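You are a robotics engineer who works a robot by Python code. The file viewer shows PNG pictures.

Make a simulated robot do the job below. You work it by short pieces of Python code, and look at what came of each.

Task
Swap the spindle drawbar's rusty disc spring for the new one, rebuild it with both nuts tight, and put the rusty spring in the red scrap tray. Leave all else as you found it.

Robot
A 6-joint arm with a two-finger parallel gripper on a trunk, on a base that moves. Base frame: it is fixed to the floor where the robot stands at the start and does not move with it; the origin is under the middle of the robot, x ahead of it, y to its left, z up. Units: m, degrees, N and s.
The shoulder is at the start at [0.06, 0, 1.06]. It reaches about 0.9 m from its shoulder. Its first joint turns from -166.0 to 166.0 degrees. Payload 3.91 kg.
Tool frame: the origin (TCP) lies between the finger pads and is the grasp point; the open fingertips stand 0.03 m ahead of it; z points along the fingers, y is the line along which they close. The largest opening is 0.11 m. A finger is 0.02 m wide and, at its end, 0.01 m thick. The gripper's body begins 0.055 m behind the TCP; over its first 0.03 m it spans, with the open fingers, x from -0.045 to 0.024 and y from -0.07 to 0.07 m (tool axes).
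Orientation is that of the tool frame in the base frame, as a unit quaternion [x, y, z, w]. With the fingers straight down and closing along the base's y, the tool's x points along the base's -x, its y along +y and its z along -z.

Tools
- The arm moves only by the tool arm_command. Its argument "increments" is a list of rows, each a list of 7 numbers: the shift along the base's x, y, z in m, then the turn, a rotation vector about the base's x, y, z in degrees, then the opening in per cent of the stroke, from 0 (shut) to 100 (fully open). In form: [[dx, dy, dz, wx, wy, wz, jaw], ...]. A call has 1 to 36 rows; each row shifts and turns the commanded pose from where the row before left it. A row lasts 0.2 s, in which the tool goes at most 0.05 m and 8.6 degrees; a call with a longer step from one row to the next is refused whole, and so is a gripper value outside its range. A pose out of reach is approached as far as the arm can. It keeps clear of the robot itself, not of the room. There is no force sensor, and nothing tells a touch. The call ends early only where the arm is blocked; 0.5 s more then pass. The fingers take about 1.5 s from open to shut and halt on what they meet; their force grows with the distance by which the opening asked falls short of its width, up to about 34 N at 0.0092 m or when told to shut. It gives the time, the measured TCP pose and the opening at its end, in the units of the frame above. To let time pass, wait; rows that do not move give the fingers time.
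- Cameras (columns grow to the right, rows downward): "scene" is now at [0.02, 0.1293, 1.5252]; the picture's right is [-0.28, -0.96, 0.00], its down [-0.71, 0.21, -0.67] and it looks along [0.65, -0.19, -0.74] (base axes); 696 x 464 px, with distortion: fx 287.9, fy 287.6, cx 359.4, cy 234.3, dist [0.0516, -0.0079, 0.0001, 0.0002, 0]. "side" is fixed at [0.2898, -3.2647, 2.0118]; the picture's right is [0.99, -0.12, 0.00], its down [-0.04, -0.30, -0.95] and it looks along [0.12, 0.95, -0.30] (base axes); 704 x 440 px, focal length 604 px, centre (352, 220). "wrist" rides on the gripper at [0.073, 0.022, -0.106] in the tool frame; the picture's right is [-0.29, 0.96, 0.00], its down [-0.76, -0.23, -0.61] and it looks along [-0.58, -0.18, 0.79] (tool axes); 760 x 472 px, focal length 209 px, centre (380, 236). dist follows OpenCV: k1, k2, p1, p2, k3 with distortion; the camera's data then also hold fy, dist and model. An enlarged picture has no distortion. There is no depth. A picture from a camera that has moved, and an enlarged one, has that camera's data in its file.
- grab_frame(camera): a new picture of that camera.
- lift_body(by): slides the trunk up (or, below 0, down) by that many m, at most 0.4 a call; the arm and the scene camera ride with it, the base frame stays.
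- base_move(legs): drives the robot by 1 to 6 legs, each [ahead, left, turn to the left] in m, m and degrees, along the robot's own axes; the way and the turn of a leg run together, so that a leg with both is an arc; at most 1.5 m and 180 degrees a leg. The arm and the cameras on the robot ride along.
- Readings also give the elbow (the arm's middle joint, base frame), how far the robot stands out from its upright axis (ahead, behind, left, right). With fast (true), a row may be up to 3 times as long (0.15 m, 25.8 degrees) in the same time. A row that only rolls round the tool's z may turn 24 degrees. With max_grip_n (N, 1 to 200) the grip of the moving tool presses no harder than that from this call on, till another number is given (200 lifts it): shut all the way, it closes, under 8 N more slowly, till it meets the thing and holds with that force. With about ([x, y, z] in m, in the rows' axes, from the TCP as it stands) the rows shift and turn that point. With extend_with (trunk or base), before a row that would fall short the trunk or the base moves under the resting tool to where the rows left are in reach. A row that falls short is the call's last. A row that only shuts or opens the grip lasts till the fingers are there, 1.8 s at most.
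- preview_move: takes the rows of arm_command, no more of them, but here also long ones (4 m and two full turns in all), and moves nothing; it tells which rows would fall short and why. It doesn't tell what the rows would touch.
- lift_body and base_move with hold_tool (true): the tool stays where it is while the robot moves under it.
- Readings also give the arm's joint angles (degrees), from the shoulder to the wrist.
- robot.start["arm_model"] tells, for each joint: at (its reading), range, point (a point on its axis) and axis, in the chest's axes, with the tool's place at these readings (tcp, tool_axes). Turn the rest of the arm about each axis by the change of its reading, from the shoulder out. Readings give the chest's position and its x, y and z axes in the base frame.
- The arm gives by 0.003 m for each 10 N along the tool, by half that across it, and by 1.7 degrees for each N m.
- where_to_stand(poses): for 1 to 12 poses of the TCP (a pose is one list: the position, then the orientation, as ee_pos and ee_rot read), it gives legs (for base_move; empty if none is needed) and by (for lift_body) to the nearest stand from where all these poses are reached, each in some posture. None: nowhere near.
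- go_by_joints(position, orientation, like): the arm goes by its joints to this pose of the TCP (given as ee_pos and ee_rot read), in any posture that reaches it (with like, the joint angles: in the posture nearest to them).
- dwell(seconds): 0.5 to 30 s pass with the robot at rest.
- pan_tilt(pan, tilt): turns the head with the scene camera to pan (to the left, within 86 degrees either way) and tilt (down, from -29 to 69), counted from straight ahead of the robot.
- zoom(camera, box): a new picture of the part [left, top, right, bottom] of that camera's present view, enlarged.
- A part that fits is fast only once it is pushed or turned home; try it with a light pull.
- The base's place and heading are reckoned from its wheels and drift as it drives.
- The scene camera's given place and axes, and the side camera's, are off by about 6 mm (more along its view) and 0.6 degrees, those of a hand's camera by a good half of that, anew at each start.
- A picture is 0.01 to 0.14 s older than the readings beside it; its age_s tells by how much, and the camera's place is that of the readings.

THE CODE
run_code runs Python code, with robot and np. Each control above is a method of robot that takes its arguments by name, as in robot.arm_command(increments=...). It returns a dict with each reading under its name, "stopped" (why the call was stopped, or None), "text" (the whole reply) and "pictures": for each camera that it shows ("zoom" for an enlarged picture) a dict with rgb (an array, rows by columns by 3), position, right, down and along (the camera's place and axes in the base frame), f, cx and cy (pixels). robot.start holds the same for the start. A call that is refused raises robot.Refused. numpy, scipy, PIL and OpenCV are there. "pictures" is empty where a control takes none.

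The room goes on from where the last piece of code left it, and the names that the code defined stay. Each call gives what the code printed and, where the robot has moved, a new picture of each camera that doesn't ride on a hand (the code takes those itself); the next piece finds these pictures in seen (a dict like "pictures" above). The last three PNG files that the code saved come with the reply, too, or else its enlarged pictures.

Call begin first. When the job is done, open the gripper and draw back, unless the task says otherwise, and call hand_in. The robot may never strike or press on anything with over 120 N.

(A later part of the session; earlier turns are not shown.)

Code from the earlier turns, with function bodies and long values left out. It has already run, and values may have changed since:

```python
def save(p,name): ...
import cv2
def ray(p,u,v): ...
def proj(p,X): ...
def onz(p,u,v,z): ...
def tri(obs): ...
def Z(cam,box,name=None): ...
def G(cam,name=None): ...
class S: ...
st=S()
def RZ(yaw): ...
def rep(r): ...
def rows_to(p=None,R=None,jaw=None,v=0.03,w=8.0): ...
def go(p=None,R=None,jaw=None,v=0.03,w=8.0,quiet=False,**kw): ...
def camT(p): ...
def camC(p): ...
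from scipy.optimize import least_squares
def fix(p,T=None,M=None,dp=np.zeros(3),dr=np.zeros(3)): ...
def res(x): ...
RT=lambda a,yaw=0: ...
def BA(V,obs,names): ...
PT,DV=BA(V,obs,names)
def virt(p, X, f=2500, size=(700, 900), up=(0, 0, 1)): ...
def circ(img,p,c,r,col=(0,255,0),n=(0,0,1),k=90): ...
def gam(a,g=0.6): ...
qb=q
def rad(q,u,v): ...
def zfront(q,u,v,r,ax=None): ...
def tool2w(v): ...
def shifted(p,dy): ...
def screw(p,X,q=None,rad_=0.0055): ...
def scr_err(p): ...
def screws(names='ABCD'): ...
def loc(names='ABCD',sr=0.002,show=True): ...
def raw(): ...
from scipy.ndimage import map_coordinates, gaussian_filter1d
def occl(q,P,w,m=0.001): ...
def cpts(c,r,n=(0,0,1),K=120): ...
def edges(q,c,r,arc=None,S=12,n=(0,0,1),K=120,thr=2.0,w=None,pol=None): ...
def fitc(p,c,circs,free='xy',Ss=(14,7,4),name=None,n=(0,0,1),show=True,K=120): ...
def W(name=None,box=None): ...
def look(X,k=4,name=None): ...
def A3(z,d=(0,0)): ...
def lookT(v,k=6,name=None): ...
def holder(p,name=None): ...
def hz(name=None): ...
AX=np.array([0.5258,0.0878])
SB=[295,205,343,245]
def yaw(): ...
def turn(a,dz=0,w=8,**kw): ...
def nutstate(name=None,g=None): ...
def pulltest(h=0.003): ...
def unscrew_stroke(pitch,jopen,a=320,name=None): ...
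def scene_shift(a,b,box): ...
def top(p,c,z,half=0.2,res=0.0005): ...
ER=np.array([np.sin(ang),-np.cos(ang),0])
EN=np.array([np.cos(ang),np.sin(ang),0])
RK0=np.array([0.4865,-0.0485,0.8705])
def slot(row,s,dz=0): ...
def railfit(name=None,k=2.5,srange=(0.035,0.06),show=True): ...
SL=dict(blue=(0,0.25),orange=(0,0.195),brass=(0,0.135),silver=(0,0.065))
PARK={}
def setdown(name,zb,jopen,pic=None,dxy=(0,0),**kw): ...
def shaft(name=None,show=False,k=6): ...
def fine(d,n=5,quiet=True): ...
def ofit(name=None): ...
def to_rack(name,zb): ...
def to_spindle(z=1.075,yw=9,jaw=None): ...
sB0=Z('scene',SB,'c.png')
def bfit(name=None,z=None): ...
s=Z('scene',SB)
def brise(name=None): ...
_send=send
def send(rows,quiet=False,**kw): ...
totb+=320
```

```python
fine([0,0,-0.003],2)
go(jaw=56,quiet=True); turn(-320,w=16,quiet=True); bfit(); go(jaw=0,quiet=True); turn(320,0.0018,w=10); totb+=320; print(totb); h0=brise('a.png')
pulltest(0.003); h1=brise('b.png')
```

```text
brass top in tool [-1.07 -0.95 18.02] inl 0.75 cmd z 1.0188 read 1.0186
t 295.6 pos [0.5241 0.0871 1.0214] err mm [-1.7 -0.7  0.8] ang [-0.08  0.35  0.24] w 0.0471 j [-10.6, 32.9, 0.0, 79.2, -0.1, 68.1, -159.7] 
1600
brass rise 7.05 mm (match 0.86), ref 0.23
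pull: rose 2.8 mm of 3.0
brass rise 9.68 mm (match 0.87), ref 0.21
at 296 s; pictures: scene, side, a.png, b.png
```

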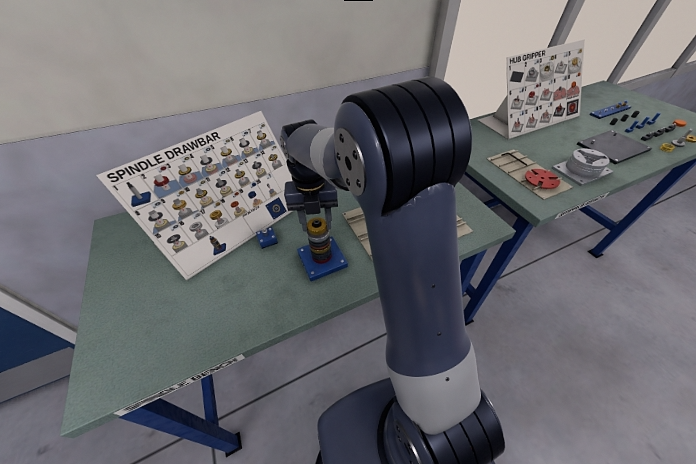

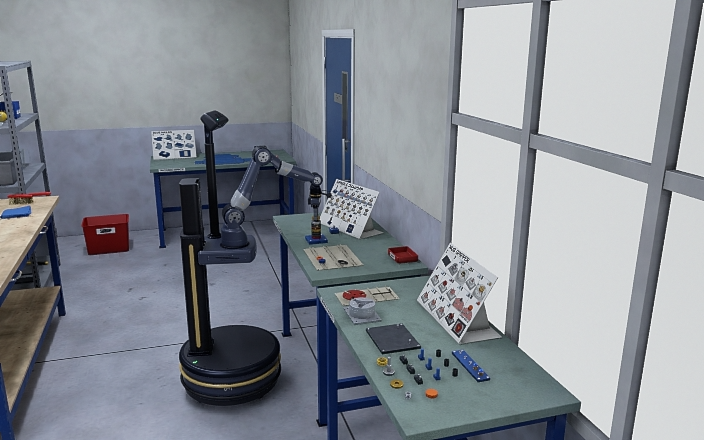

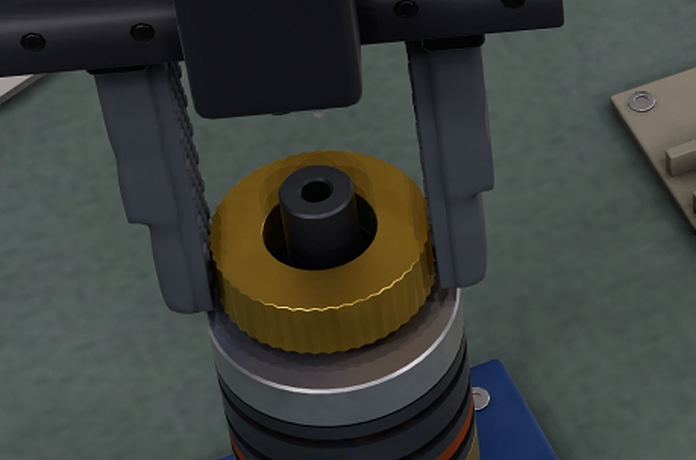

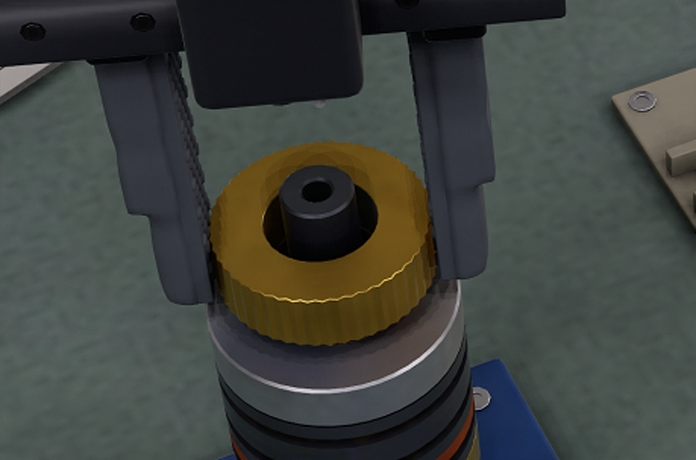

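```python
go(st.p+[0,0,0.028],v=0.003); go(A3(1.075),v=0.01,quiet=True); turn(-120,w=12,quiet=True)
c=bfit('a.png'); s=Z('scene',[290,190,348,245],'b.png')
RAD=dict(blue=0.018,orange=0.017,brass=0.024,silver=0.028)
ONRACK={'blue':slot(*SL['blue']),'orange':slot(*SL['orange']),'new':np.array([0.637,-0.308,0.87])}
def railfit(name=None,k=2.2,show=True,held=0.03):
    g=st.p.copy(); g[2]=RK0[2]; sg=np.sign(st.R.apply([1,0,0])@ER)
    p=look(g+sg*ER*0.01,k); q=fix(p); s0=(g-RK0)@ER
    ss=np.arange(max(0.006,s0-0.09),min(0.32,s0+0.09),0.003)
    gray=cv2.GaussianBlur(p['rgb'].astype(np.float32)[...,0],(0,0),0.7)
    row0=int(round((g-RK0)@EN/0.08)); cs=[0.08*r+d for r in range(3) if abs(r-row0)<=1 for d in (-0.009,0.009)]
    B=[]
    for c in cs:
        P=RK0+ss[:,None]*ER+c*EN; uv=proj(q,P); ok=(uv[:,0]>15)&(uv[:,0]<745)&(uv[:,1]>15)&(uv[:,1]<457)&~occl(q,P,p['w'],0.005)
        d=q['position']-P
        for nm,X in list(ONRACK.items())+[('held',st.p)]:
            r_=(RAD.get(nm,0.028) if nm!='held' else held)+0.005
            for z in ([0.871,0.886] if nm!='held' else [st.p[2]-0.034,st.p[2]-0.012]):
                Q=P+d*((z-P[:,2])/d[:,2])[:,None]; ok&=np.linalg.norm((Q-X)[:,:2],axis=1)>r_
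        if ok.sum()>=3: B.append(P[ok])
    Pall=np.vstack(B); wt=np.concatenate([np.full(len(b),1/max(len(b),10)) for b in B])
    def samp(n,z):
        P=Pall+n*EN; P[:,2]=z; uv=proj(q,P); return map_coordinates(gray,[uv[:,1],uv[:,0]],order=1)
    def score(dn,z): return sum((np.clip(samp(dn+e*0.0016,z)-samp(dn+e*0.0024,z),-40,40)*wt).sum() for e in (-1,1))
    best=max((score(dn,z),dn,z) for dn in np.arange(-0.004,0.0041,0.0004) for z in np.arange(0.864,0.8771,0.001))
    best=max((score(dn,z),dn,z) for dn in best[1]+np.arange(-0.0005,0.00051,0.0001) for z in best[2]+np.arange(-0.001,0.00101,0.0002))
    if name:
        im=gam(p['rgb'],0.8).copy()
        for e in (-1,1):
            P=Pall[::2]+(best[1]+e*0.002)*EN; P[:,2]=best[2]
            for u,v in proj(q,P): cv2.circle(im,(int(round(u)),int(round(v))),1,(255,0,0),-1)
        save(im,name)
    if show: print('rails(%d): score %.0f offset %.1f mm top z %.4f'%(len(B),best[0],best[1]*1000,best[2]))
    return best[1],best[2]
zb=bfit.zt+0.014
to_rack('brass',zb); railfit('c.png')
```

```text
t 298.7 pos [0.5246 0.0866 1.0522] err mm [-1.2 -1.2  0.6] ang [-0.09  0.24  0.02] w 0.0471 j [-10.4, 30.9, 0.0, 76.6, 0.0, 72.7, -159.7] 
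brass top in tool [-0.49 -0.02 17.23] inl 0.74 cmd z 1.0750 read 1.0754
t 308.1 pos [ 0.5065 -0.1835  0.911 ] err mm [-1.1 -1.7  0.3] ang [ 0.16  0.01 -0.24] w 0.0471 j [22.4, 43.9, 0.0, 82.9, 0.1, 53.2, -121.3] 
rails(2): score 108 offset 2.0 mm top z 0.8696
at 308 s; pictures: scene, side, a.png, b.png, c.png
```

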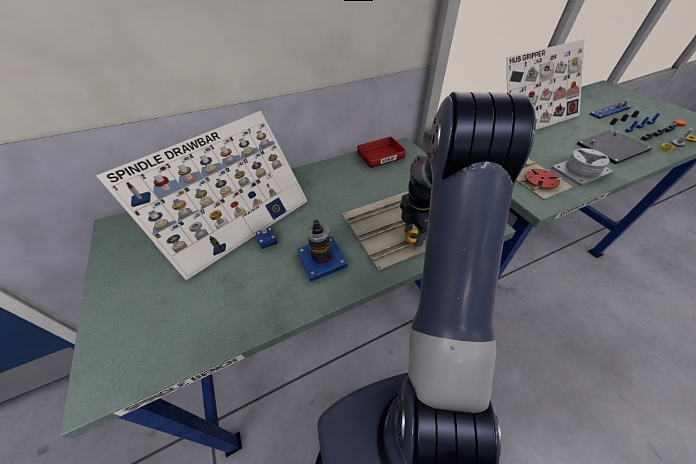

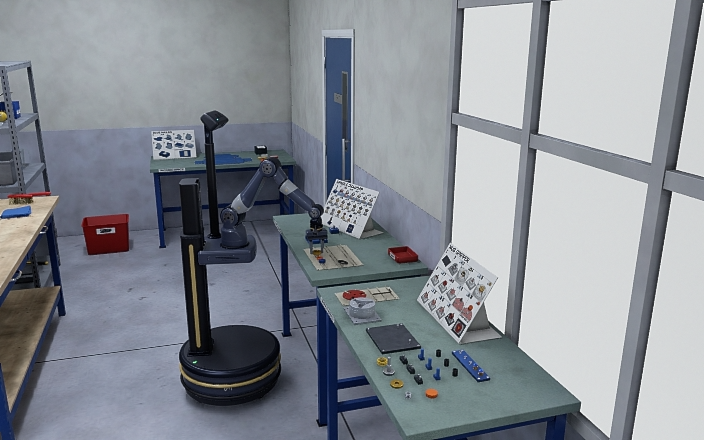

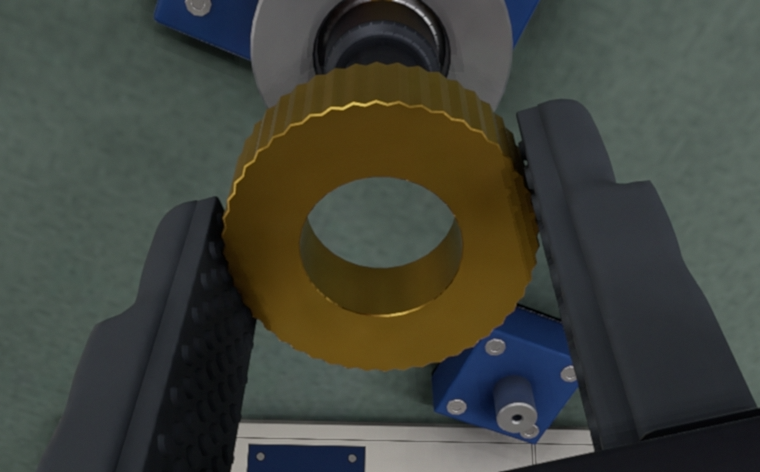

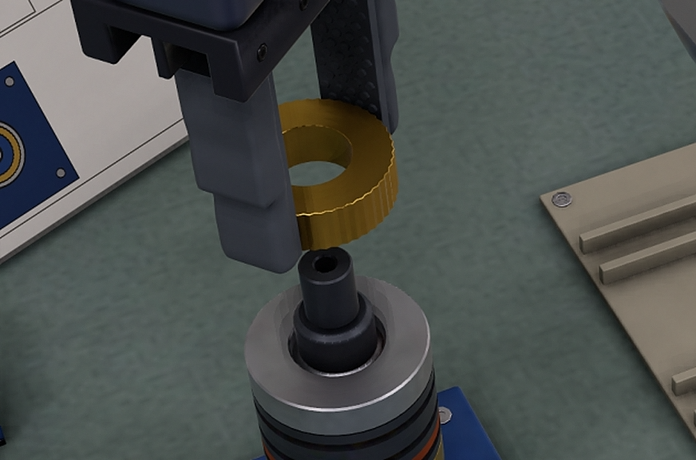

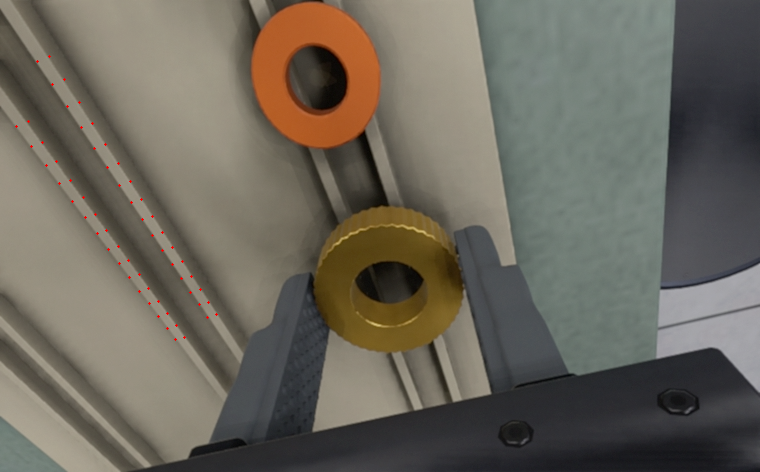

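```python
def railfit(name=None,k=2.2,show=True,held=0.028):
    g=st.p.copy(); g[2]=RK0[2]; sg=np.sign(st.R.apply([1,0,0])@ER)
    p=look(g+sg*ER*0.01,k); q=fix(p); s0=(g-RK0)@ER
    ss=np.arange(max(0.006,s0-0.08),min(0.32,s0+0.08),0.0015)
    rgb=cv2.GaussianBlur(p['rgb'].astype(np.float32),(0,0),0.7); gray=rgb[...,0]
    row0=int(round((g-RK0)@EN/0.08)); cs=[0.08*r+d for r in range(3) if abs(r-row0)<=1 for d in (-0.009,0.009)]
    B=[]
    for c in cs:
        P=RK0+ss[:,None]*ER+c*EN; uv=proj(q,P); ok=(uv[:,0]>15)&(uv[:,0]<745)&(uv[:,1]>15)&(uv[:,1]<457)&~occl(q,P,p['w'],0.002)
        d=q['position']-P
        for nm,X in list(ONRACK.items())+([('held',st.p)] if held else []):
            r_=(RAD.get(nm,0.028) if nm!='held' else held)+0.002
            for z in ([0.871,0.871+dict(blue=.014,brass=.014,silver=.012).get(nm,.007)] if nm!='held' else [st.p[2]-0.031,st.p[2]-0.018]):
                Q=P+d*((z-P[:,2])/d[:,2])[:,None]; ok&=np.linalg.norm((Q-X)[:,:2],axis=1)>r_
        if ok.sum()>=3: B.append(P[ok])
    Pall=np.vstack(B); wt=np.concatenate([np.full(len(b),1/max(len(b),8)) for b in B])
    def samp(n,z):
        P=Pall+n*EN; P[:,2]=z; uv=proj(q,P); return map_coordinates(gray,[uv[:,1],uv[:,0]],order=1)
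    def score(dn,z): return sum((np.clip(samp(dn+e*0.0016,z)-samp(dn+e*0.0024,z),-40,40)*wt).sum() for e in (-1,1))
    best=max((score(dn,z),dn,z) for dn in np.arange(-0.004,0.0041,0.0004) for z in np.arange(0.864,0.8771,0.001))
    best=max((score(dn,z),dn,z) for dn in best[1]+np.arange(-0.0005,0.00051,0.0001) for z in best[2]+np.arange(-0.001,0.00101,0.0002))
    if name:
        im=gam(p['rgb'],0.8).copy()
        for e in (-1,1):
            P=Pall[::3]+(best[1]+e*0.002)*EN; P[:,2]=best[2]
            for u,v in proj(q,P): cv2.circle(im,(int(round(u)),int(round(v))),1,(255,0,0),-1)
        save(im,name)
    if show: print('rails(%d): score %.0f offset %.1f mm top z %.4f'%(len(B),best[0],best[1]*1000,best[2]))
    return best[1],best[2]
railfit('b.png',held=0.024)
setdown('brass',zb,55,'a.png',held=0.024); ONRACK['brass']=slot(*SL['brass'])
to_spindle(1.05,9,64)
p=look(A3(0.99),4.5); c=fitc(p,A3(0.9825),[(0,0.028,(70,180))],'xyr',name='c.png'); shaft(show=True)
```

```text
rails(4): score 223 offset 0.5 mm top z 0.8716
rails(4): score 236 offset 0.5 mm top z 0.8716
rails(4): score 231 offset -0.1 mm top z 0.8718
t 309.8 pos [ 0.5076 -0.1835  0.9048] err mm [-0.5 -1.7  2.4] ang [ 0.16  0.01 -0.24] w 0.0471 j [22.4, 44.8, 0.0, 82.9, 0.1, 52.3, -121.3] 
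rails(4): score 224 offset 0.3 mm top z 0.8704
t 310.7 pos [ 0.5072 -0.183   0.9045] err mm [-0.9 -1.2  2.1] ang [0.15 0.17 0.08] w 0.0609 j [22.3, 44.8, 0.0, 83.0, 0.1, 52.3, -121.5] 
t 317.5 pos [0.5253 0.0872 1.0511] err mm [-0.5 -0.6  1.1] ang [-0.01  0.11  0.06] w 0.0700 j [-10.6, 31.0, 0.0, 76.8, -0.1, 72.3, 1.5] 
fit [0.5246 0.0881 0.9825] dr -0.07 n  pts [73] inl 0.95 tool mm [ 1.16  0.48 67.5 ]
fit [0.5252 0.0878 1.0146]  n  pts [119, 120] inl 0.96 tool mm [ 0.57  0.1  35.4 ]
at 317 s; pictures: scene, side, b.png, a.png, c.png
```

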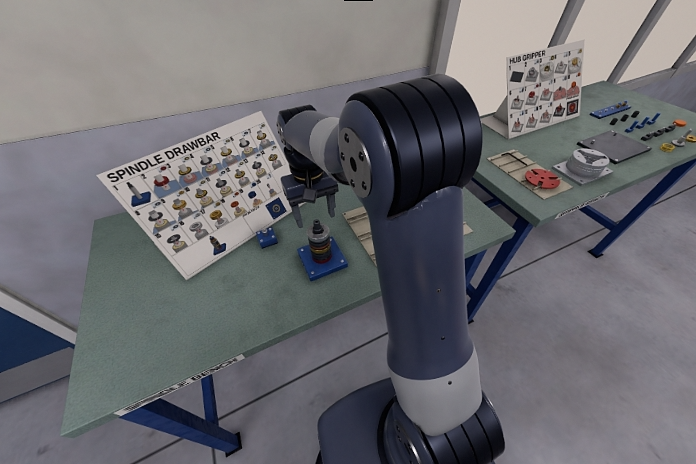

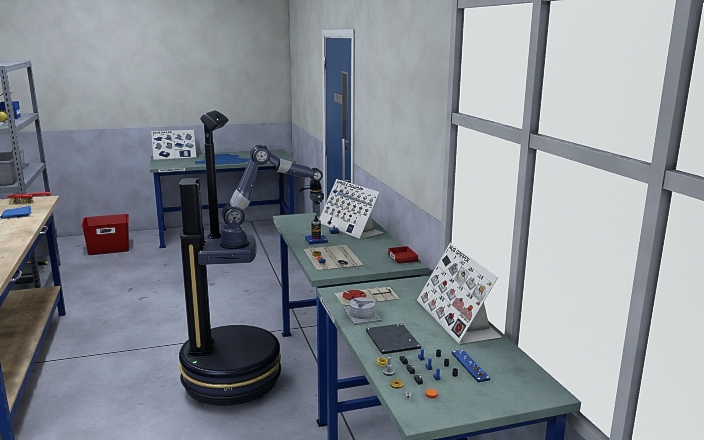

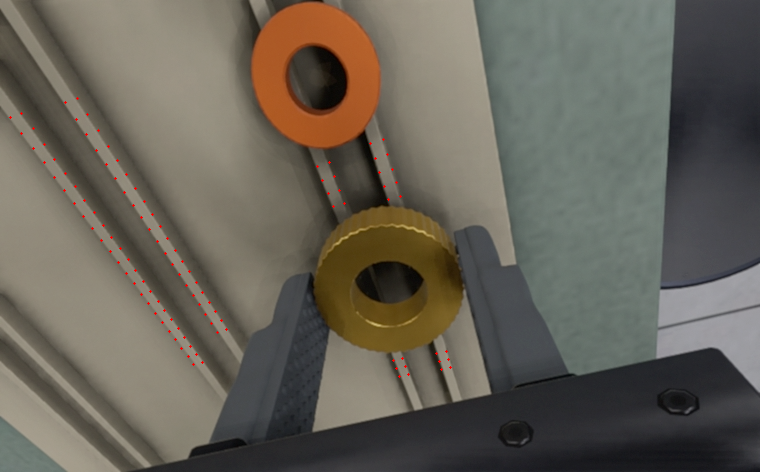

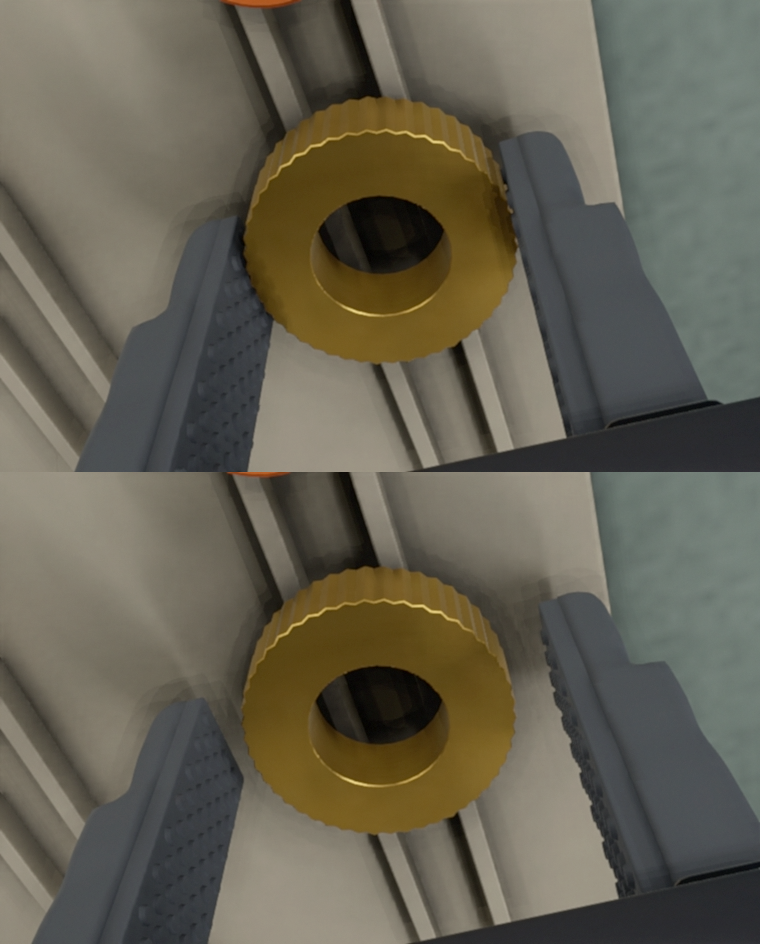

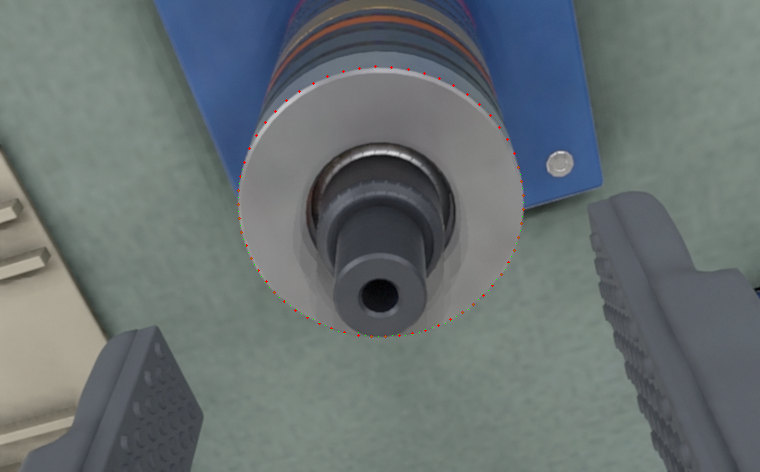

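```python
def tl(c): return np.round(st.R.inv().apply(c-st.p)*1000,2)
def centre(fit,target,tol=(0.0007,0.0007),n=5,gain=0.8):
    """fit() gives a point in the commanded frame; move till it lies at target (tool frame)"""
    for i in range(n):
        c=fit(); d=c-tool2w(target); print('  at',tl(c),'inl %.2f'%fitc.inl)
        if np.linalg.norm(d[:2])<tol[0] and abs(d[2])<tol[1]: return c
        if i==n-1: break
        assert np.linalg.norm(d)<0.008
        d=d*gain*np.array([np.linalg.norm(d[:2])>tol[0]*0.6]*2+[abs(d[2])>tol[1]*0.6]); fine(d,4)
    print('  not within tolerance'); return c
go(A3(1.005),v=0.005)
def sfit(name=None):
    p=lookT([0,0,0.02],4.0); return fitc(p,A3(0.9825),[(0,0.02793,(60,180))],'xyz',name=name,show=False,Ss=(16,7,4))
c=centre(lambda:sfit('a.png'),[0,0,0.0215],(0.0008,0.001))
go(jaw=0); go(st.p+[0,0,0.015],v=0.002); s=Z('scene',[290,200,348,255],'b.png')
```

```text
t 319.6 pos [0.5249 0.0873 1.0063] err mm [-0.9 -0.5  1.3] ang [-0.01  0.11  0.06] w 0.0700 j [-10.7, 34.1, 0.0, 80.3, -0.1, 65.6, 1.6] 
  at [-0.47 -1.01 24.92] inl 0.79
  at [-0.14  0.39 22.23] inl 0.81
t 321.9 pos [0.5256 0.0865 1.004 ] err mm [-0.7 -0.6  1.7] ang [-0.02  0.23  0.06] w 0.0550 j [-10.5, 34.3, 0.0, 80.4, -0.1, 65.4, 1.5] 
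t 323.8 pos [0.525  0.0859 1.0188] err mm [-1.3 -1.2  1.5] ang [-0.13  0.22  0.06] w 0.0550 j [-10.5, 33.2, 0.0, 79.4, -0.2, 67.5, 1.5]
at 324 s; pictures: scene, side, a.png, b.png
```

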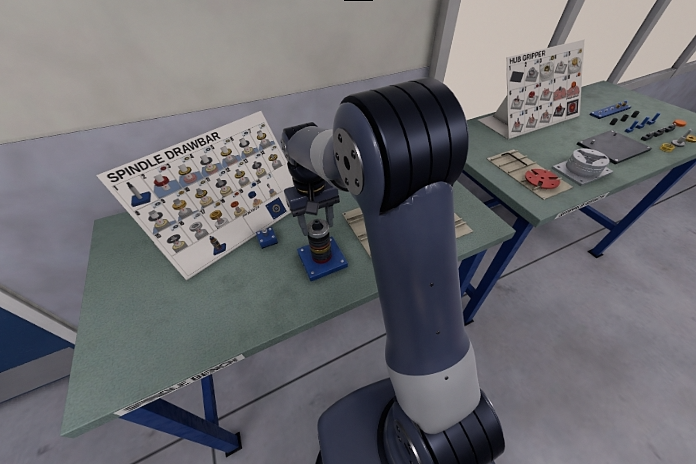

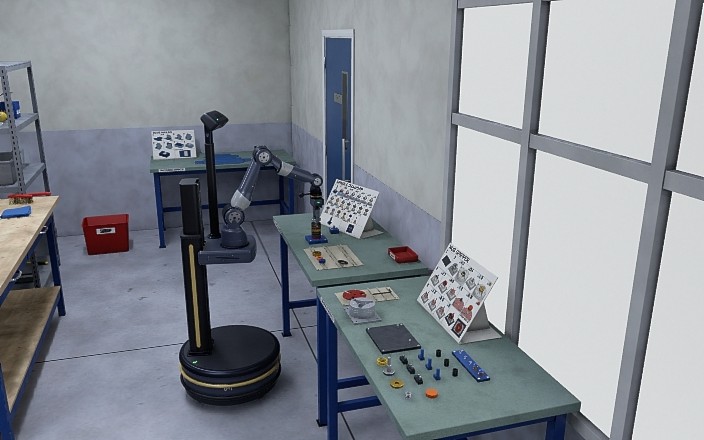

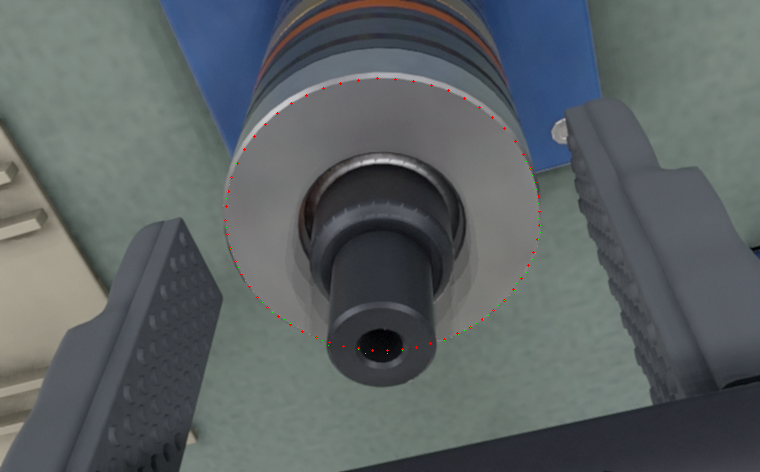

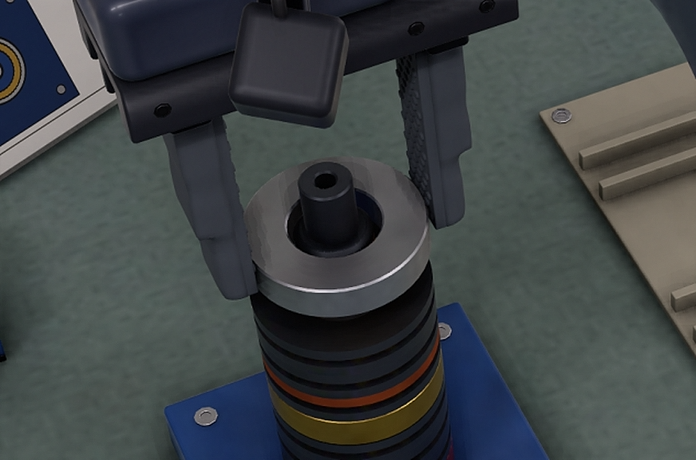

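```python
go(st.p+[0,0,0.035],v=0.004,quiet=True); go(A3(1.075),v=0.01)
s=Z('scene',[290,200,348,255],'b.png')
go([0.53,0.0,1.075],quiet=True)
p=lookT([0,0,0.025],4.2)
c=fitc(p,tool2w([0,0,0.021]),[(-0.0007,0.028,(100,180)),(-0.0115,0.028,(0,60)),(-0.0007,0.028,(0,60))],'xyz',name='a.png')
fitc(p,c,[(0,0.0143,(0,90))],'r')
zb=tl(c)[2]/1000+0.012; print(zb)
to_rack('silver',zb)
```

```text
t 327.1 pos [0.5245 0.0865 1.0759] err mm [-1.3 -1.3  0.9] ang [-0.13  0.22  0.06] w 0.0550 j [-10.6, 29.5, 0.0, 74.3, -0.2, 76.4, 1.6] 
fit [ 0.5295 -0.0002  1.0542]  n  pts [46, 38, 38] inl 0.90 tool mm [ 0.5  -0.08 20.77]
fit [ 0.5295 -0.0002  1.0542] dr 0.07 n  pts [60] inl 0.85 tool mm [ 0.5  -0.08 20.77]
0.03277
t 334.5 pos [ 0.4949 -0.1152  0.9136] err mm [-1.8 -2.5  1.3] ang [ 0.01 -0.16  0.08] w 0.0550 j [14.8, 39.8, 0.0, 90.3, 0.1, 49.7, -113.8]
at 334 s; pictures: scene, side, b.png, a.png
```

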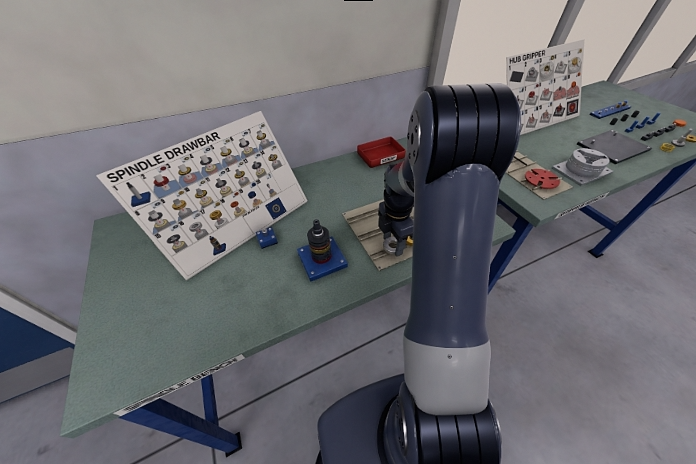

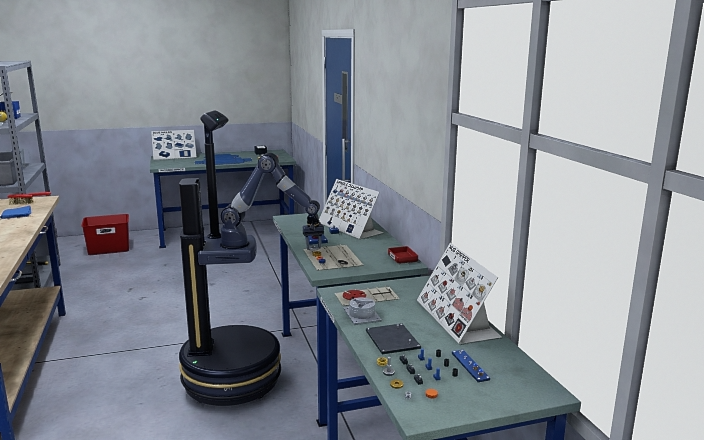

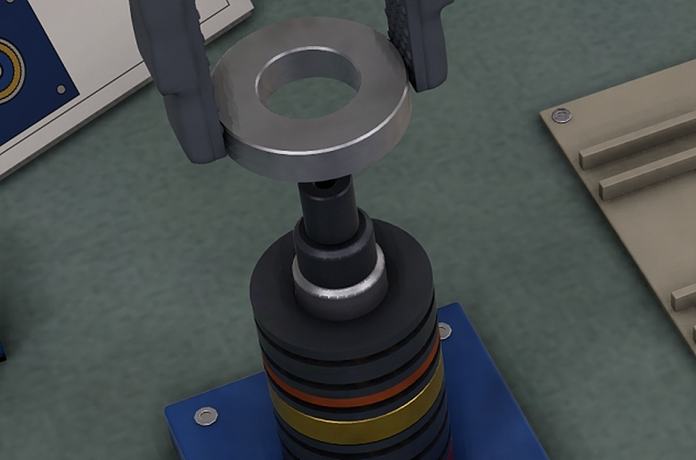

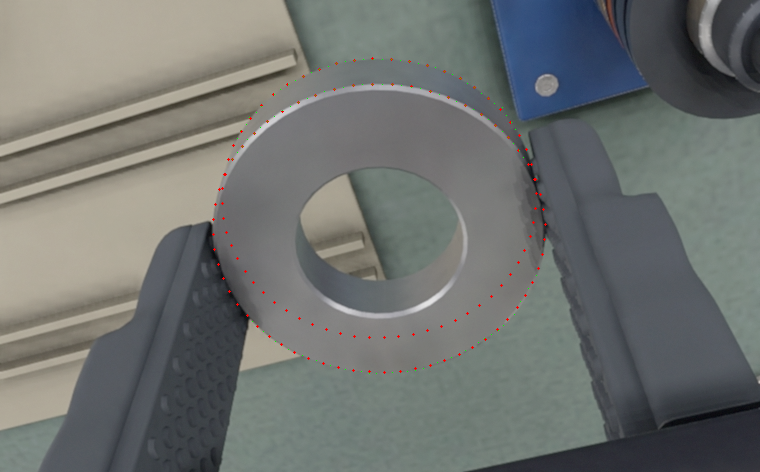

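```python
setdown('silver',zb,62,'a.png'); ONRACK['silver']=slot(*SL['silver'])
AXs=AX.copy(); AX=np.array([0.5253,0.0875])
for n,v in [('silver top',112),('silver bot',231),('15 bot',275),('14 top',298),('13 bot',387),('12 top',410),('12/11',455),('11 bot',498),('10 top',523),('10 bot',565)]:
    print(n,'%.4f'%zfront(qb,350,v,0.028))
AX=AXs
to_spindle(1.03,9,64); go(A3(1.003),v=0.005)
def basez(show=True):
    o={}
    for n in 'ABC':
        p=look(PT[n],6); c=screw(p,PT[n])
        if c is not None and not occl(fix(p),PT[n][None],p['w'],0.004)[0]: o[n]=(p,c)
    p=look(A3(1.0146),6); cs=fitc(p,shaft.c,[(0,0.00803,(0,180)),(0,0.0032,(0,180))],'xy',show=False); o['S']=(p,proj(fix(p),cs))
    PT['S']=np.array([0.5254,0.0875,1.0146])
    def res(d): return np.concatenate([d[:3]/0.003,d[3:]/0.003]+[(proj(fix(p,dp=d[:3],dr=d[3:]),PT[n])-c)/0.5 for n,(p,c) in o.items()])
    s=least_squares(res,np.zeros(6),x_scale=0.001); sd=np.sqrt(np.diag(np.linalg.inv(s.jac.T@s.jac)))
    if show: print(list(o),'true-cmd mm',np.round(s.x[:3]*1000,2),'sd',np.round(sd[:3]*1000,2),'deg',np.round(np.degrees(s.x[3:]),2),'cost %.1f'%s.cost)
    return s.x
basez()
p=lookT([0,0,0.03],4.0); c=fitc(p,A3(0.9705),[(0,0.028,(0,180))],'xyz',name='b.png',Ss=(16,7,4))
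s=Z('scene',[295,215,343,255],'c.png')
```

```text
rails(4): score 214 offset 1.2 mm top z 0.8702
rails(4): score 258 offset 0.6 mm top z 0.8696
t 336.8 pos [ 0.4972 -0.1132  0.904 ] err mm [-0.7 -0.7  2.2] ang [ 0.01 -0.16  0.08] w 0.0550 j [14.7, 41.1, 0.0, 90.1, 0.1, 48.6, -113.8] 
rails(4): score 245 offset 0.5 mm top z 0.8688
t 337.4 pos [ 0.4972 -0.1132  0.9034] err mm [-0.7 -0.7  1.6] ang [-0.07 -0.09  0.08] w 0.0680 j [14.6, 41.2, 0.0, 90.2, 0.1, 48.4, -113.6] 
silver top 0.9832
silver bot 0.9715
15 bot 0.9671
14 top 0.9648
13 bot 0.9558
12 top 0.9534
12/11 0.9488
11 bot 0.9443
10 top 0.9417
10 bot 0.9373
t 344.6 pos [0.5252 0.0858 1.0322] err mm [-0.6 -2.   2.2] ang [ 0.01 -0.11  0.17] w 0.0700 j [-10.4, 32.0, 0.0, 78.8, 0.1, 69.0, 1.2] 
t 346.3 pos [0.5257 0.0864 1.0052] err mm [-0.1 -1.4  2.2] ang [ 0.01 -0.11  0.17] w 0.0700 j [-10.5, 34.0, 0.0, 80.7, 0.1, 65.0, 1.3] 
['A', 'B', 'S'] true-cmd mm [ 0.13 -0.1   0.46] sd [0.24 0.06 0.32] deg [-0.   -0.15  0.19] cost 1.3
fit [0.5232 0.0879 0.9716]  n  pts [115] inl 0.61 tool mm [ 2.54  0.54 31.45]
at 346 s; pictures: scene, side, a.png, b.png, c.png
```

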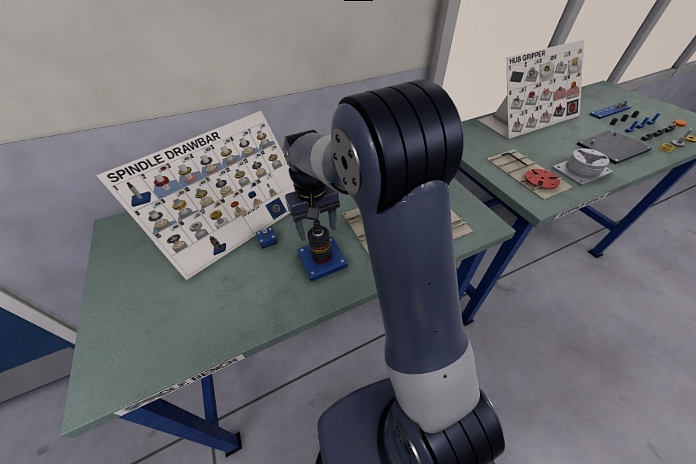

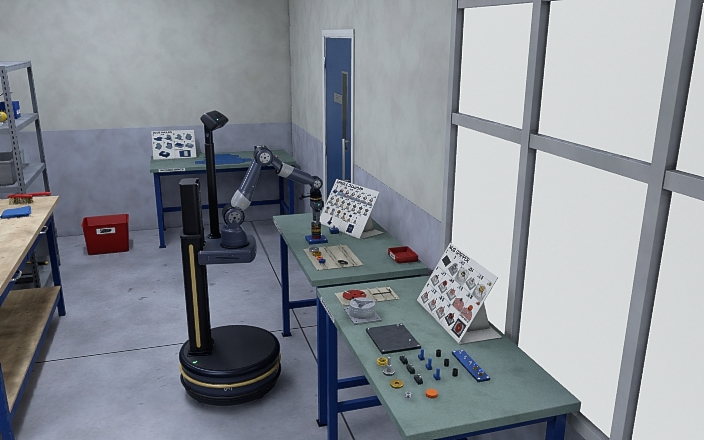

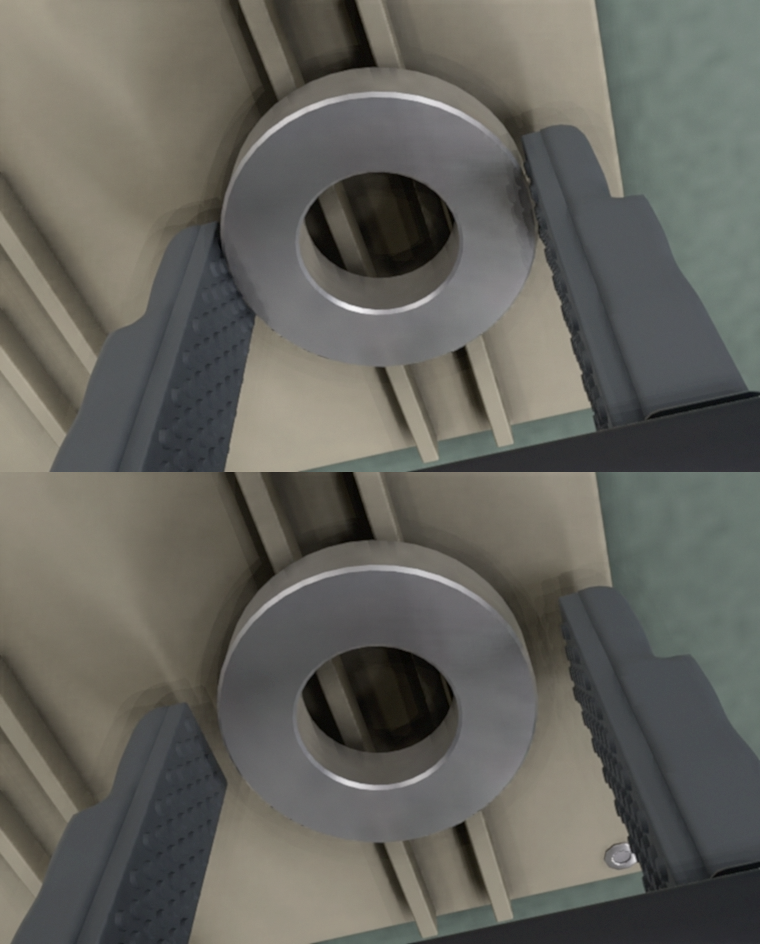

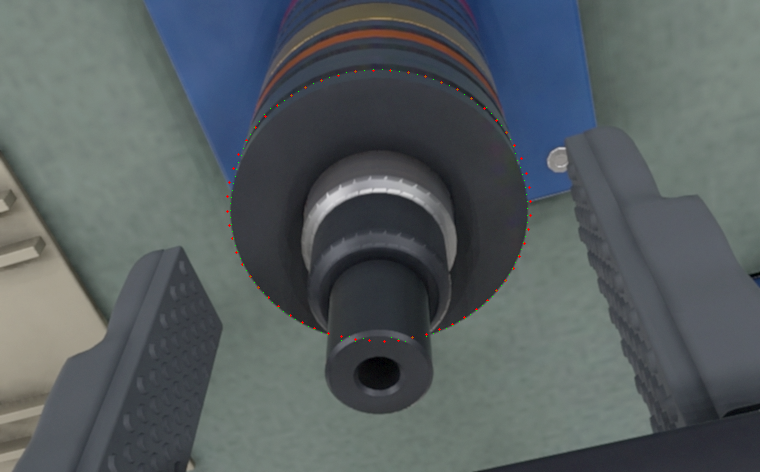

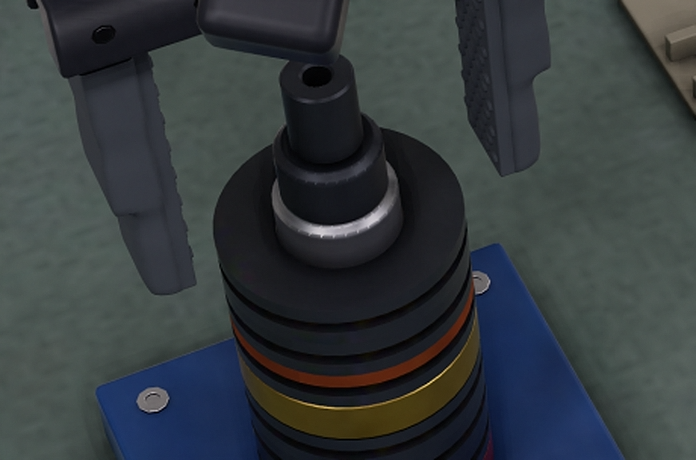

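```python
PT['S']=np.array([0.5254,0.0875,1.0146]); AXT=np.array([0.5253,0.0876])
def basez(show=True,extra=None):
    o={}
    for n in 'ABCD':
        q=fix(dict(cmd_p=st.p,cmd_R=st.R,f=209.3,cx=380.,cy=236.))
        if occl(q,PT[n][None],st.last['width'],0.004)[0]: continue
        d=PT[n]-q['position']; hid=False
        for z in np.linspace(0.89,min(0.97,st.p[2]),12):
            if np.linalg.norm((q['position']+d*(z-q['position'][2])/d[2])[:2]-AXT)<0.032: hid=True
        if hid: continue
        p=look(PT[n],6); c=screw(p,PT[n])
        if c is not None: o[n]=(p,c)
    def res(d): return np.concatenate([d[:3]/0.003,d[3:]/0.003]+[(proj(fix(p,dp=d[:3],dr=d[3:]),PT[n])-c)/0.5 for n,(p,c) in o.items()])
    s=least_squares(res,np.zeros(6),x_scale=0.001); sd=np.sqrt(np.diag(np.linalg.inv(s.jac.T@s.jac)))
    if show: print(list(o),'true-cmd mm',np.round(s.x[:3]*1000,2),'sd',np.round(sd[:3]*1000,2),'cost %.1f'%s.cost)
    return s.x
def topspring(ztop,name=None):
    d=basez(show=False); p=lookT([0,0,0.025],4.0)
    c0=np.r_[AXT,ztop]-d[:3]
    c=fitc(p,c0,[(0,0.028,(75,150))],'xy',name=name,Ss=(10,6,4),show=False)
    return c
ZT={15:0.9715,14:0.9648,13:0.9603,12:0.9534,11:0.9488,10:0.9417}
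def stackpick(k,over):
    go(A3(ZT[k]-over+0.0295+0.001),v=0.003,quiet=True)
    c=centre(lambda:topspring(ZT[k],'a.png'),[0,0,0.0295-over],(0.0007,0.0005),n=7)
    go(jaw=0); d=basez(); print('tip z %.4f'%(st.p[2]+d[2]-0.0295))
    s=Z('scene',[295,218,343,258]); 
    go(st.p+[0,0,0.008],v=0.001); s2=Z('scene',[295,218,343,258]); save(np.vstack([gam(s['rgb']),gam(s2['rgb'])]),'b.png')
    save(gam(lookT([0,0,0.025],4.0)['rgb']),'c.png')
stackpick(15,0.0046)
```

```text
at [ 1.67  0.7  26.15] inl 0.70
  at [ 0.12  0.3  25.45] inl 0.70
  at [ 0.63 -0.21 25.22] inl 0.70
t 350.2 pos [0.5229 0.0868 0.9981] err mm [-1.5 -1.3  2.1] ang [-0.23 -0.02  0.06] w 0.0550 j [-10.7, 34.6, 0.0, 81.3, -0.3, 64.1, 1.7] 
['A', 'B'] true-cmd mm [ 0.26 -0.86  0.46] sd [0.35 0.35 0.33] cost 0.9
tip z 0.9670
t 352.2 pos [0.523  0.0874 1.0041] err mm [-1.4 -0.7  0.1] ang [-0.24  0.1   0.06] w 0.0550 j [-10.7, 33.9, 0.0, 80.8, -0.3, 65.3, 1.7]
at 352 s; pictures: scene, side, a.png, b.png, c.png
```

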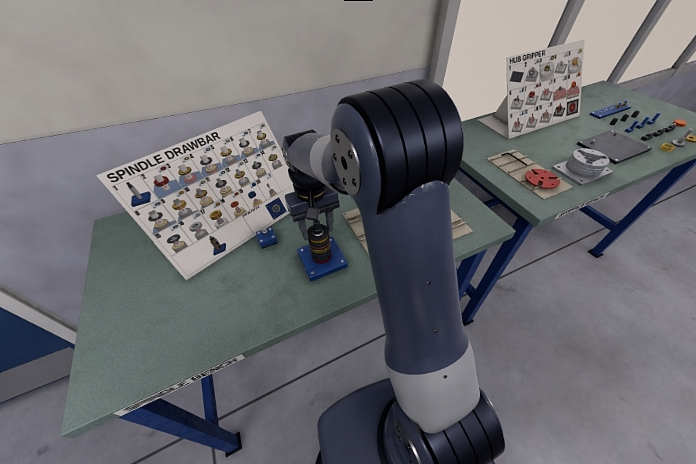

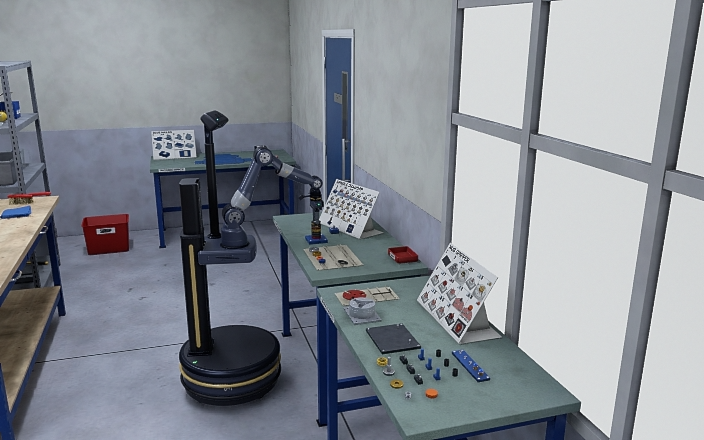

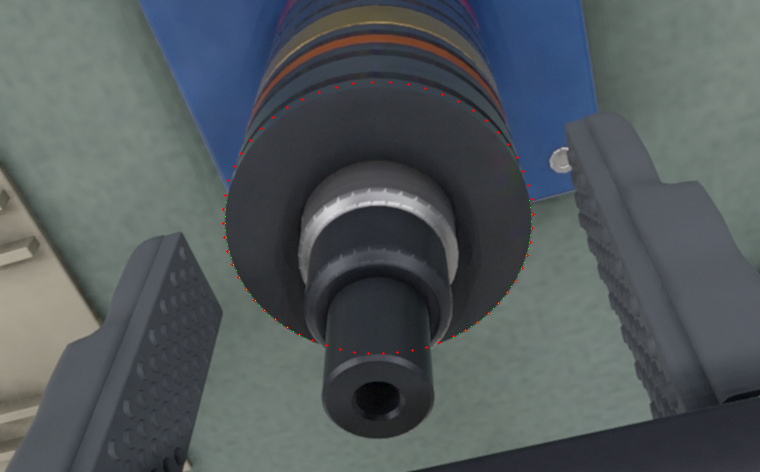

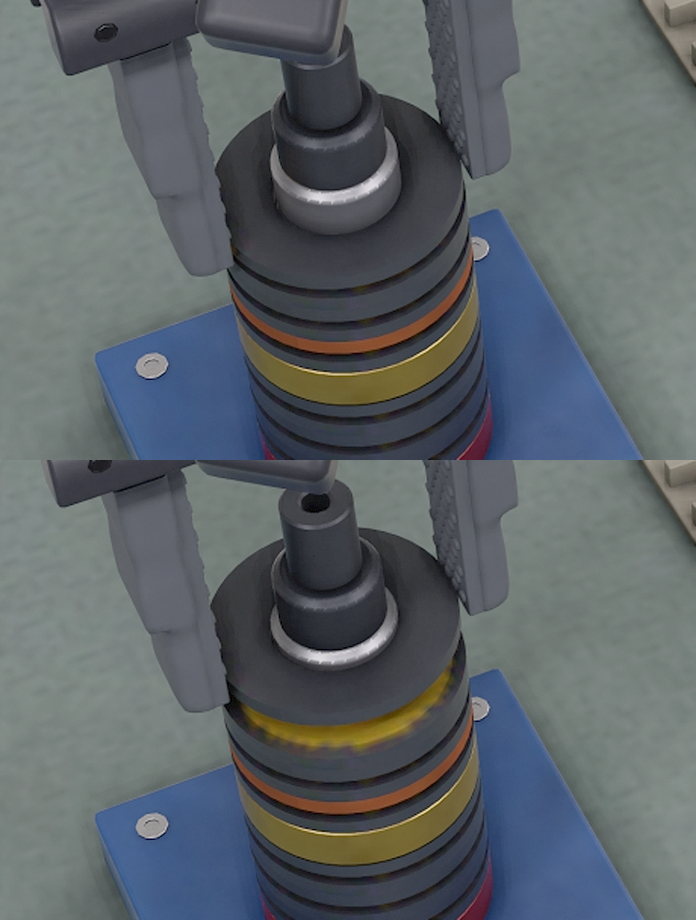

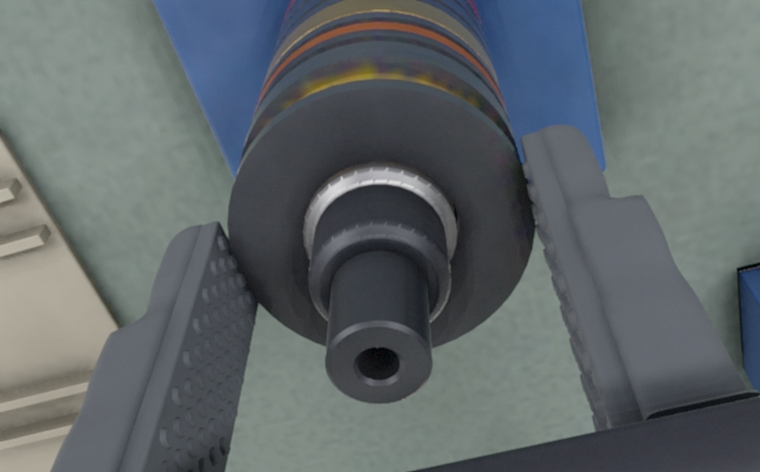

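```python
def liftclear():
    go([st.p[0],st.p[1],1.018],v=0.0015,quiet=True); go([st.p[0],st.p[1],1.055],v=0.004,quiet=True); go(A3(1.075),v=0.01)
RI=0.0142
def spr_circs(up):  # up: 'dark' or 'yellow'; reference point = centre of the rim's top edge
    h=-0.00115 if up=='dark' else 0.00115
    return [(0,0.028,(100,180)),(-0.0045,0.028,(0,75)),(h,RI,(0,70)),(h-0.0045,RI,(115,180))]
def heldspring(up,zt,name=None,free='xyzab'):
    p=lookT([0,0,0.027],4.2)
    c=fitc(p,tool2w([0,0,zt]),spr_circs(up),'xyz',show=False,n=st.R.apply([0,0,-1]))
    c1=c.copy(); print('level fit',tl(c),'inl %.2f'%fitc.inl)
    c=fitc(p,c,spr_circs(up),free,name=name,show=False,Ss=(5,3),n=st.R.apply([0,0,-1])); print('tilt fit',tl(c),'n',np.round(st.R.inv().apply(fitc.n),3),'inl %.2f'%fitc.inl)
    return tl(c1)/1000
liftclear()
SL.update({15:(1,0.19),14:(1,0.12),13:(1,0.05),12:(2,0.085),11:(2,0.155)})
go([0.55,-0.08,1.075],RZ(50),quiet=True)
h=heldspring('dark',0.025,'a.png')
p=lookT([0,0,0.027],4.2); fitc(p,tool2w(h),[(-0.00115,RI,(0,70)),(-0.00565,RI,(115,180))],'r'); fitc(p,tool2w(h),[(0,0.028,(100,180)),(-0.0045,0.028,(0,75))],'xyz')
```

```text
t 358.2 pos [0.5247 0.0877 1.0794] err mm [-1.1 -0.1  4.4] ang [-0.22 -0.13  0.17] w 0.0550 j [-10.8, 29.4, 0.0, 74.2, -0.1, 76.4, 1.6] 
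level fit [-0.98 -0.04 26.29] inl 0.71
tilt fit [-1.21 -0.12 27.34] n [ 0.036  0.005 -0.999] inl 0.82
fit [ 0.5507 -0.0793  1.0487] dr 0.27 n  pts [47, 43] inl 0.98 tool mm [-0.98 -0.04 26.29]
fit [ 0.5507 -0.0792  1.0485]  n  pts [45, 44] inl 0.94 tool mm [-1.08 -0.05 26.5 ]
at 360 s; pictures: scene, side, a.png
```

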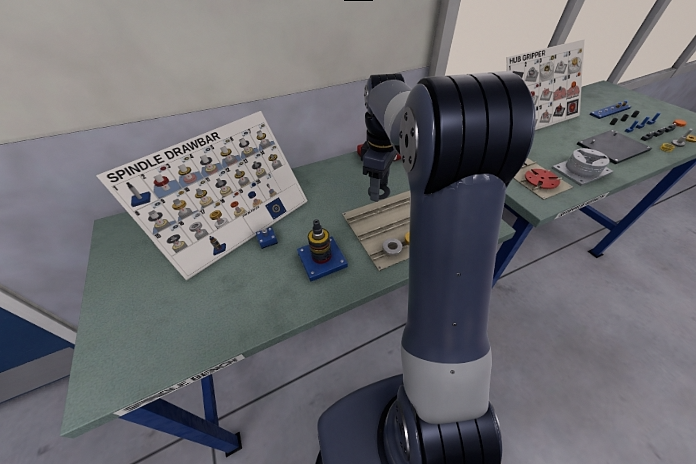

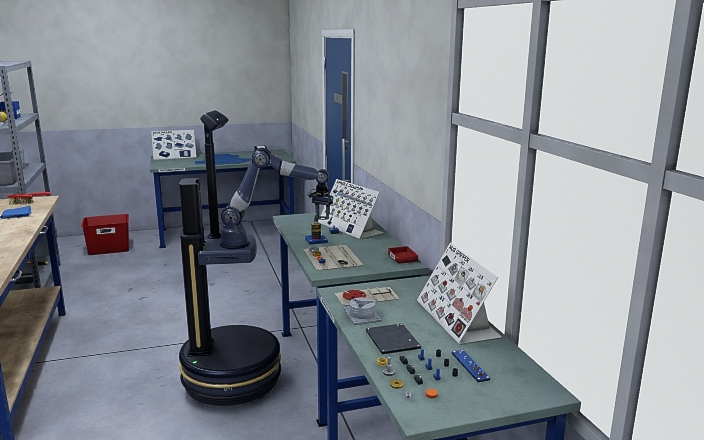

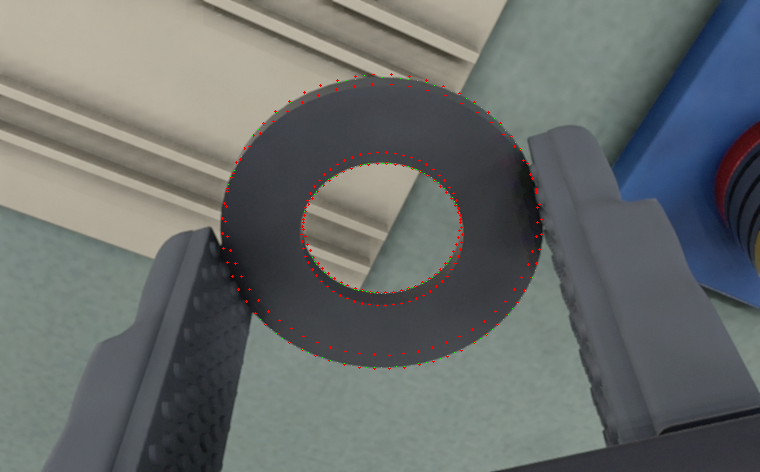

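```python
RI=0.01435; RO=0.02782
def spr_circs(up):
    h=-0.00115 if up=='dark' else 0.00115
    return [(0,RO,(100,180)),(-0.0045,RO,(0,75)),(h,RI,(0,70)),(h-0.0045,RI,(115,180))]
h=heldspring('dark',0.025)
def park(k,up,h,pic='a.png'):
    zb=h[2]+(0.00565 if up=='dark' else 0.0045)
    to_rack(k,zb); setdown(k,zb,61,pic); ONRACK[k]=slot(*SL[k]); PARK[k]['up']=up
_to_rack=to_rack
park(15,'dark',h)
to_spindle(1.03,9,64); go(A3(1.0),v=0.005,quiet=True); print(topspring(ZT[14],'c.png'))
```

```text
level fit [-0.48  0.1  25.56] inl 0.97
tilt fit [-0.59  0.05 25.87] n [ 0.008 -0.    -1.   ] inl 0.96
t 365.2 pos [ 0.593  -0.2254  0.9122] err mm [-2.2 -1.8  1.5] ang [-0.    0.    0.09] w 0.0550 j [22.9, 56.2, 0.0, 58.7, 0.1, 65.0, -121.9] 
rails(6): score 415 offset 1.1 mm top z 0.8700
rails(6): score 417 offset 0.6 mm top z 0.8710
t 367.1 pos [ 0.5955 -0.2256  0.9036] err mm [-0.8 -2.1  2. ] ang [ 0.01 -0.16  0.09] w 0.0550 j [22.9, 57.2, 0.0, 58.6, 0.1, 64.1, -122.0] 
rails(6): score 408 offset 1.1 mm top z 0.8702
t 367.6 pos [ 0.5953 -0.2255  0.9029] err mm [-1.  -2.   1.3] ang [-0.    0.    0.09] w 0.0667 j [22.9, 57.3, 0.0, 58.6, 0.0, 64.1, -121.9] 
t 375.1 pos [0.5246 0.0866 1.0315] err mm [-1.2 -1.2  1.5] ang [-0.22 -0.13  0.17] w 0.0709 j [-10.5, 32.0, 0.0, 78.7, 0.0, 69.2, 1.4] 
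[0.5243 0.0867 0.9639]
at 377 s; pictures: scene, side, a.png, c.png
```

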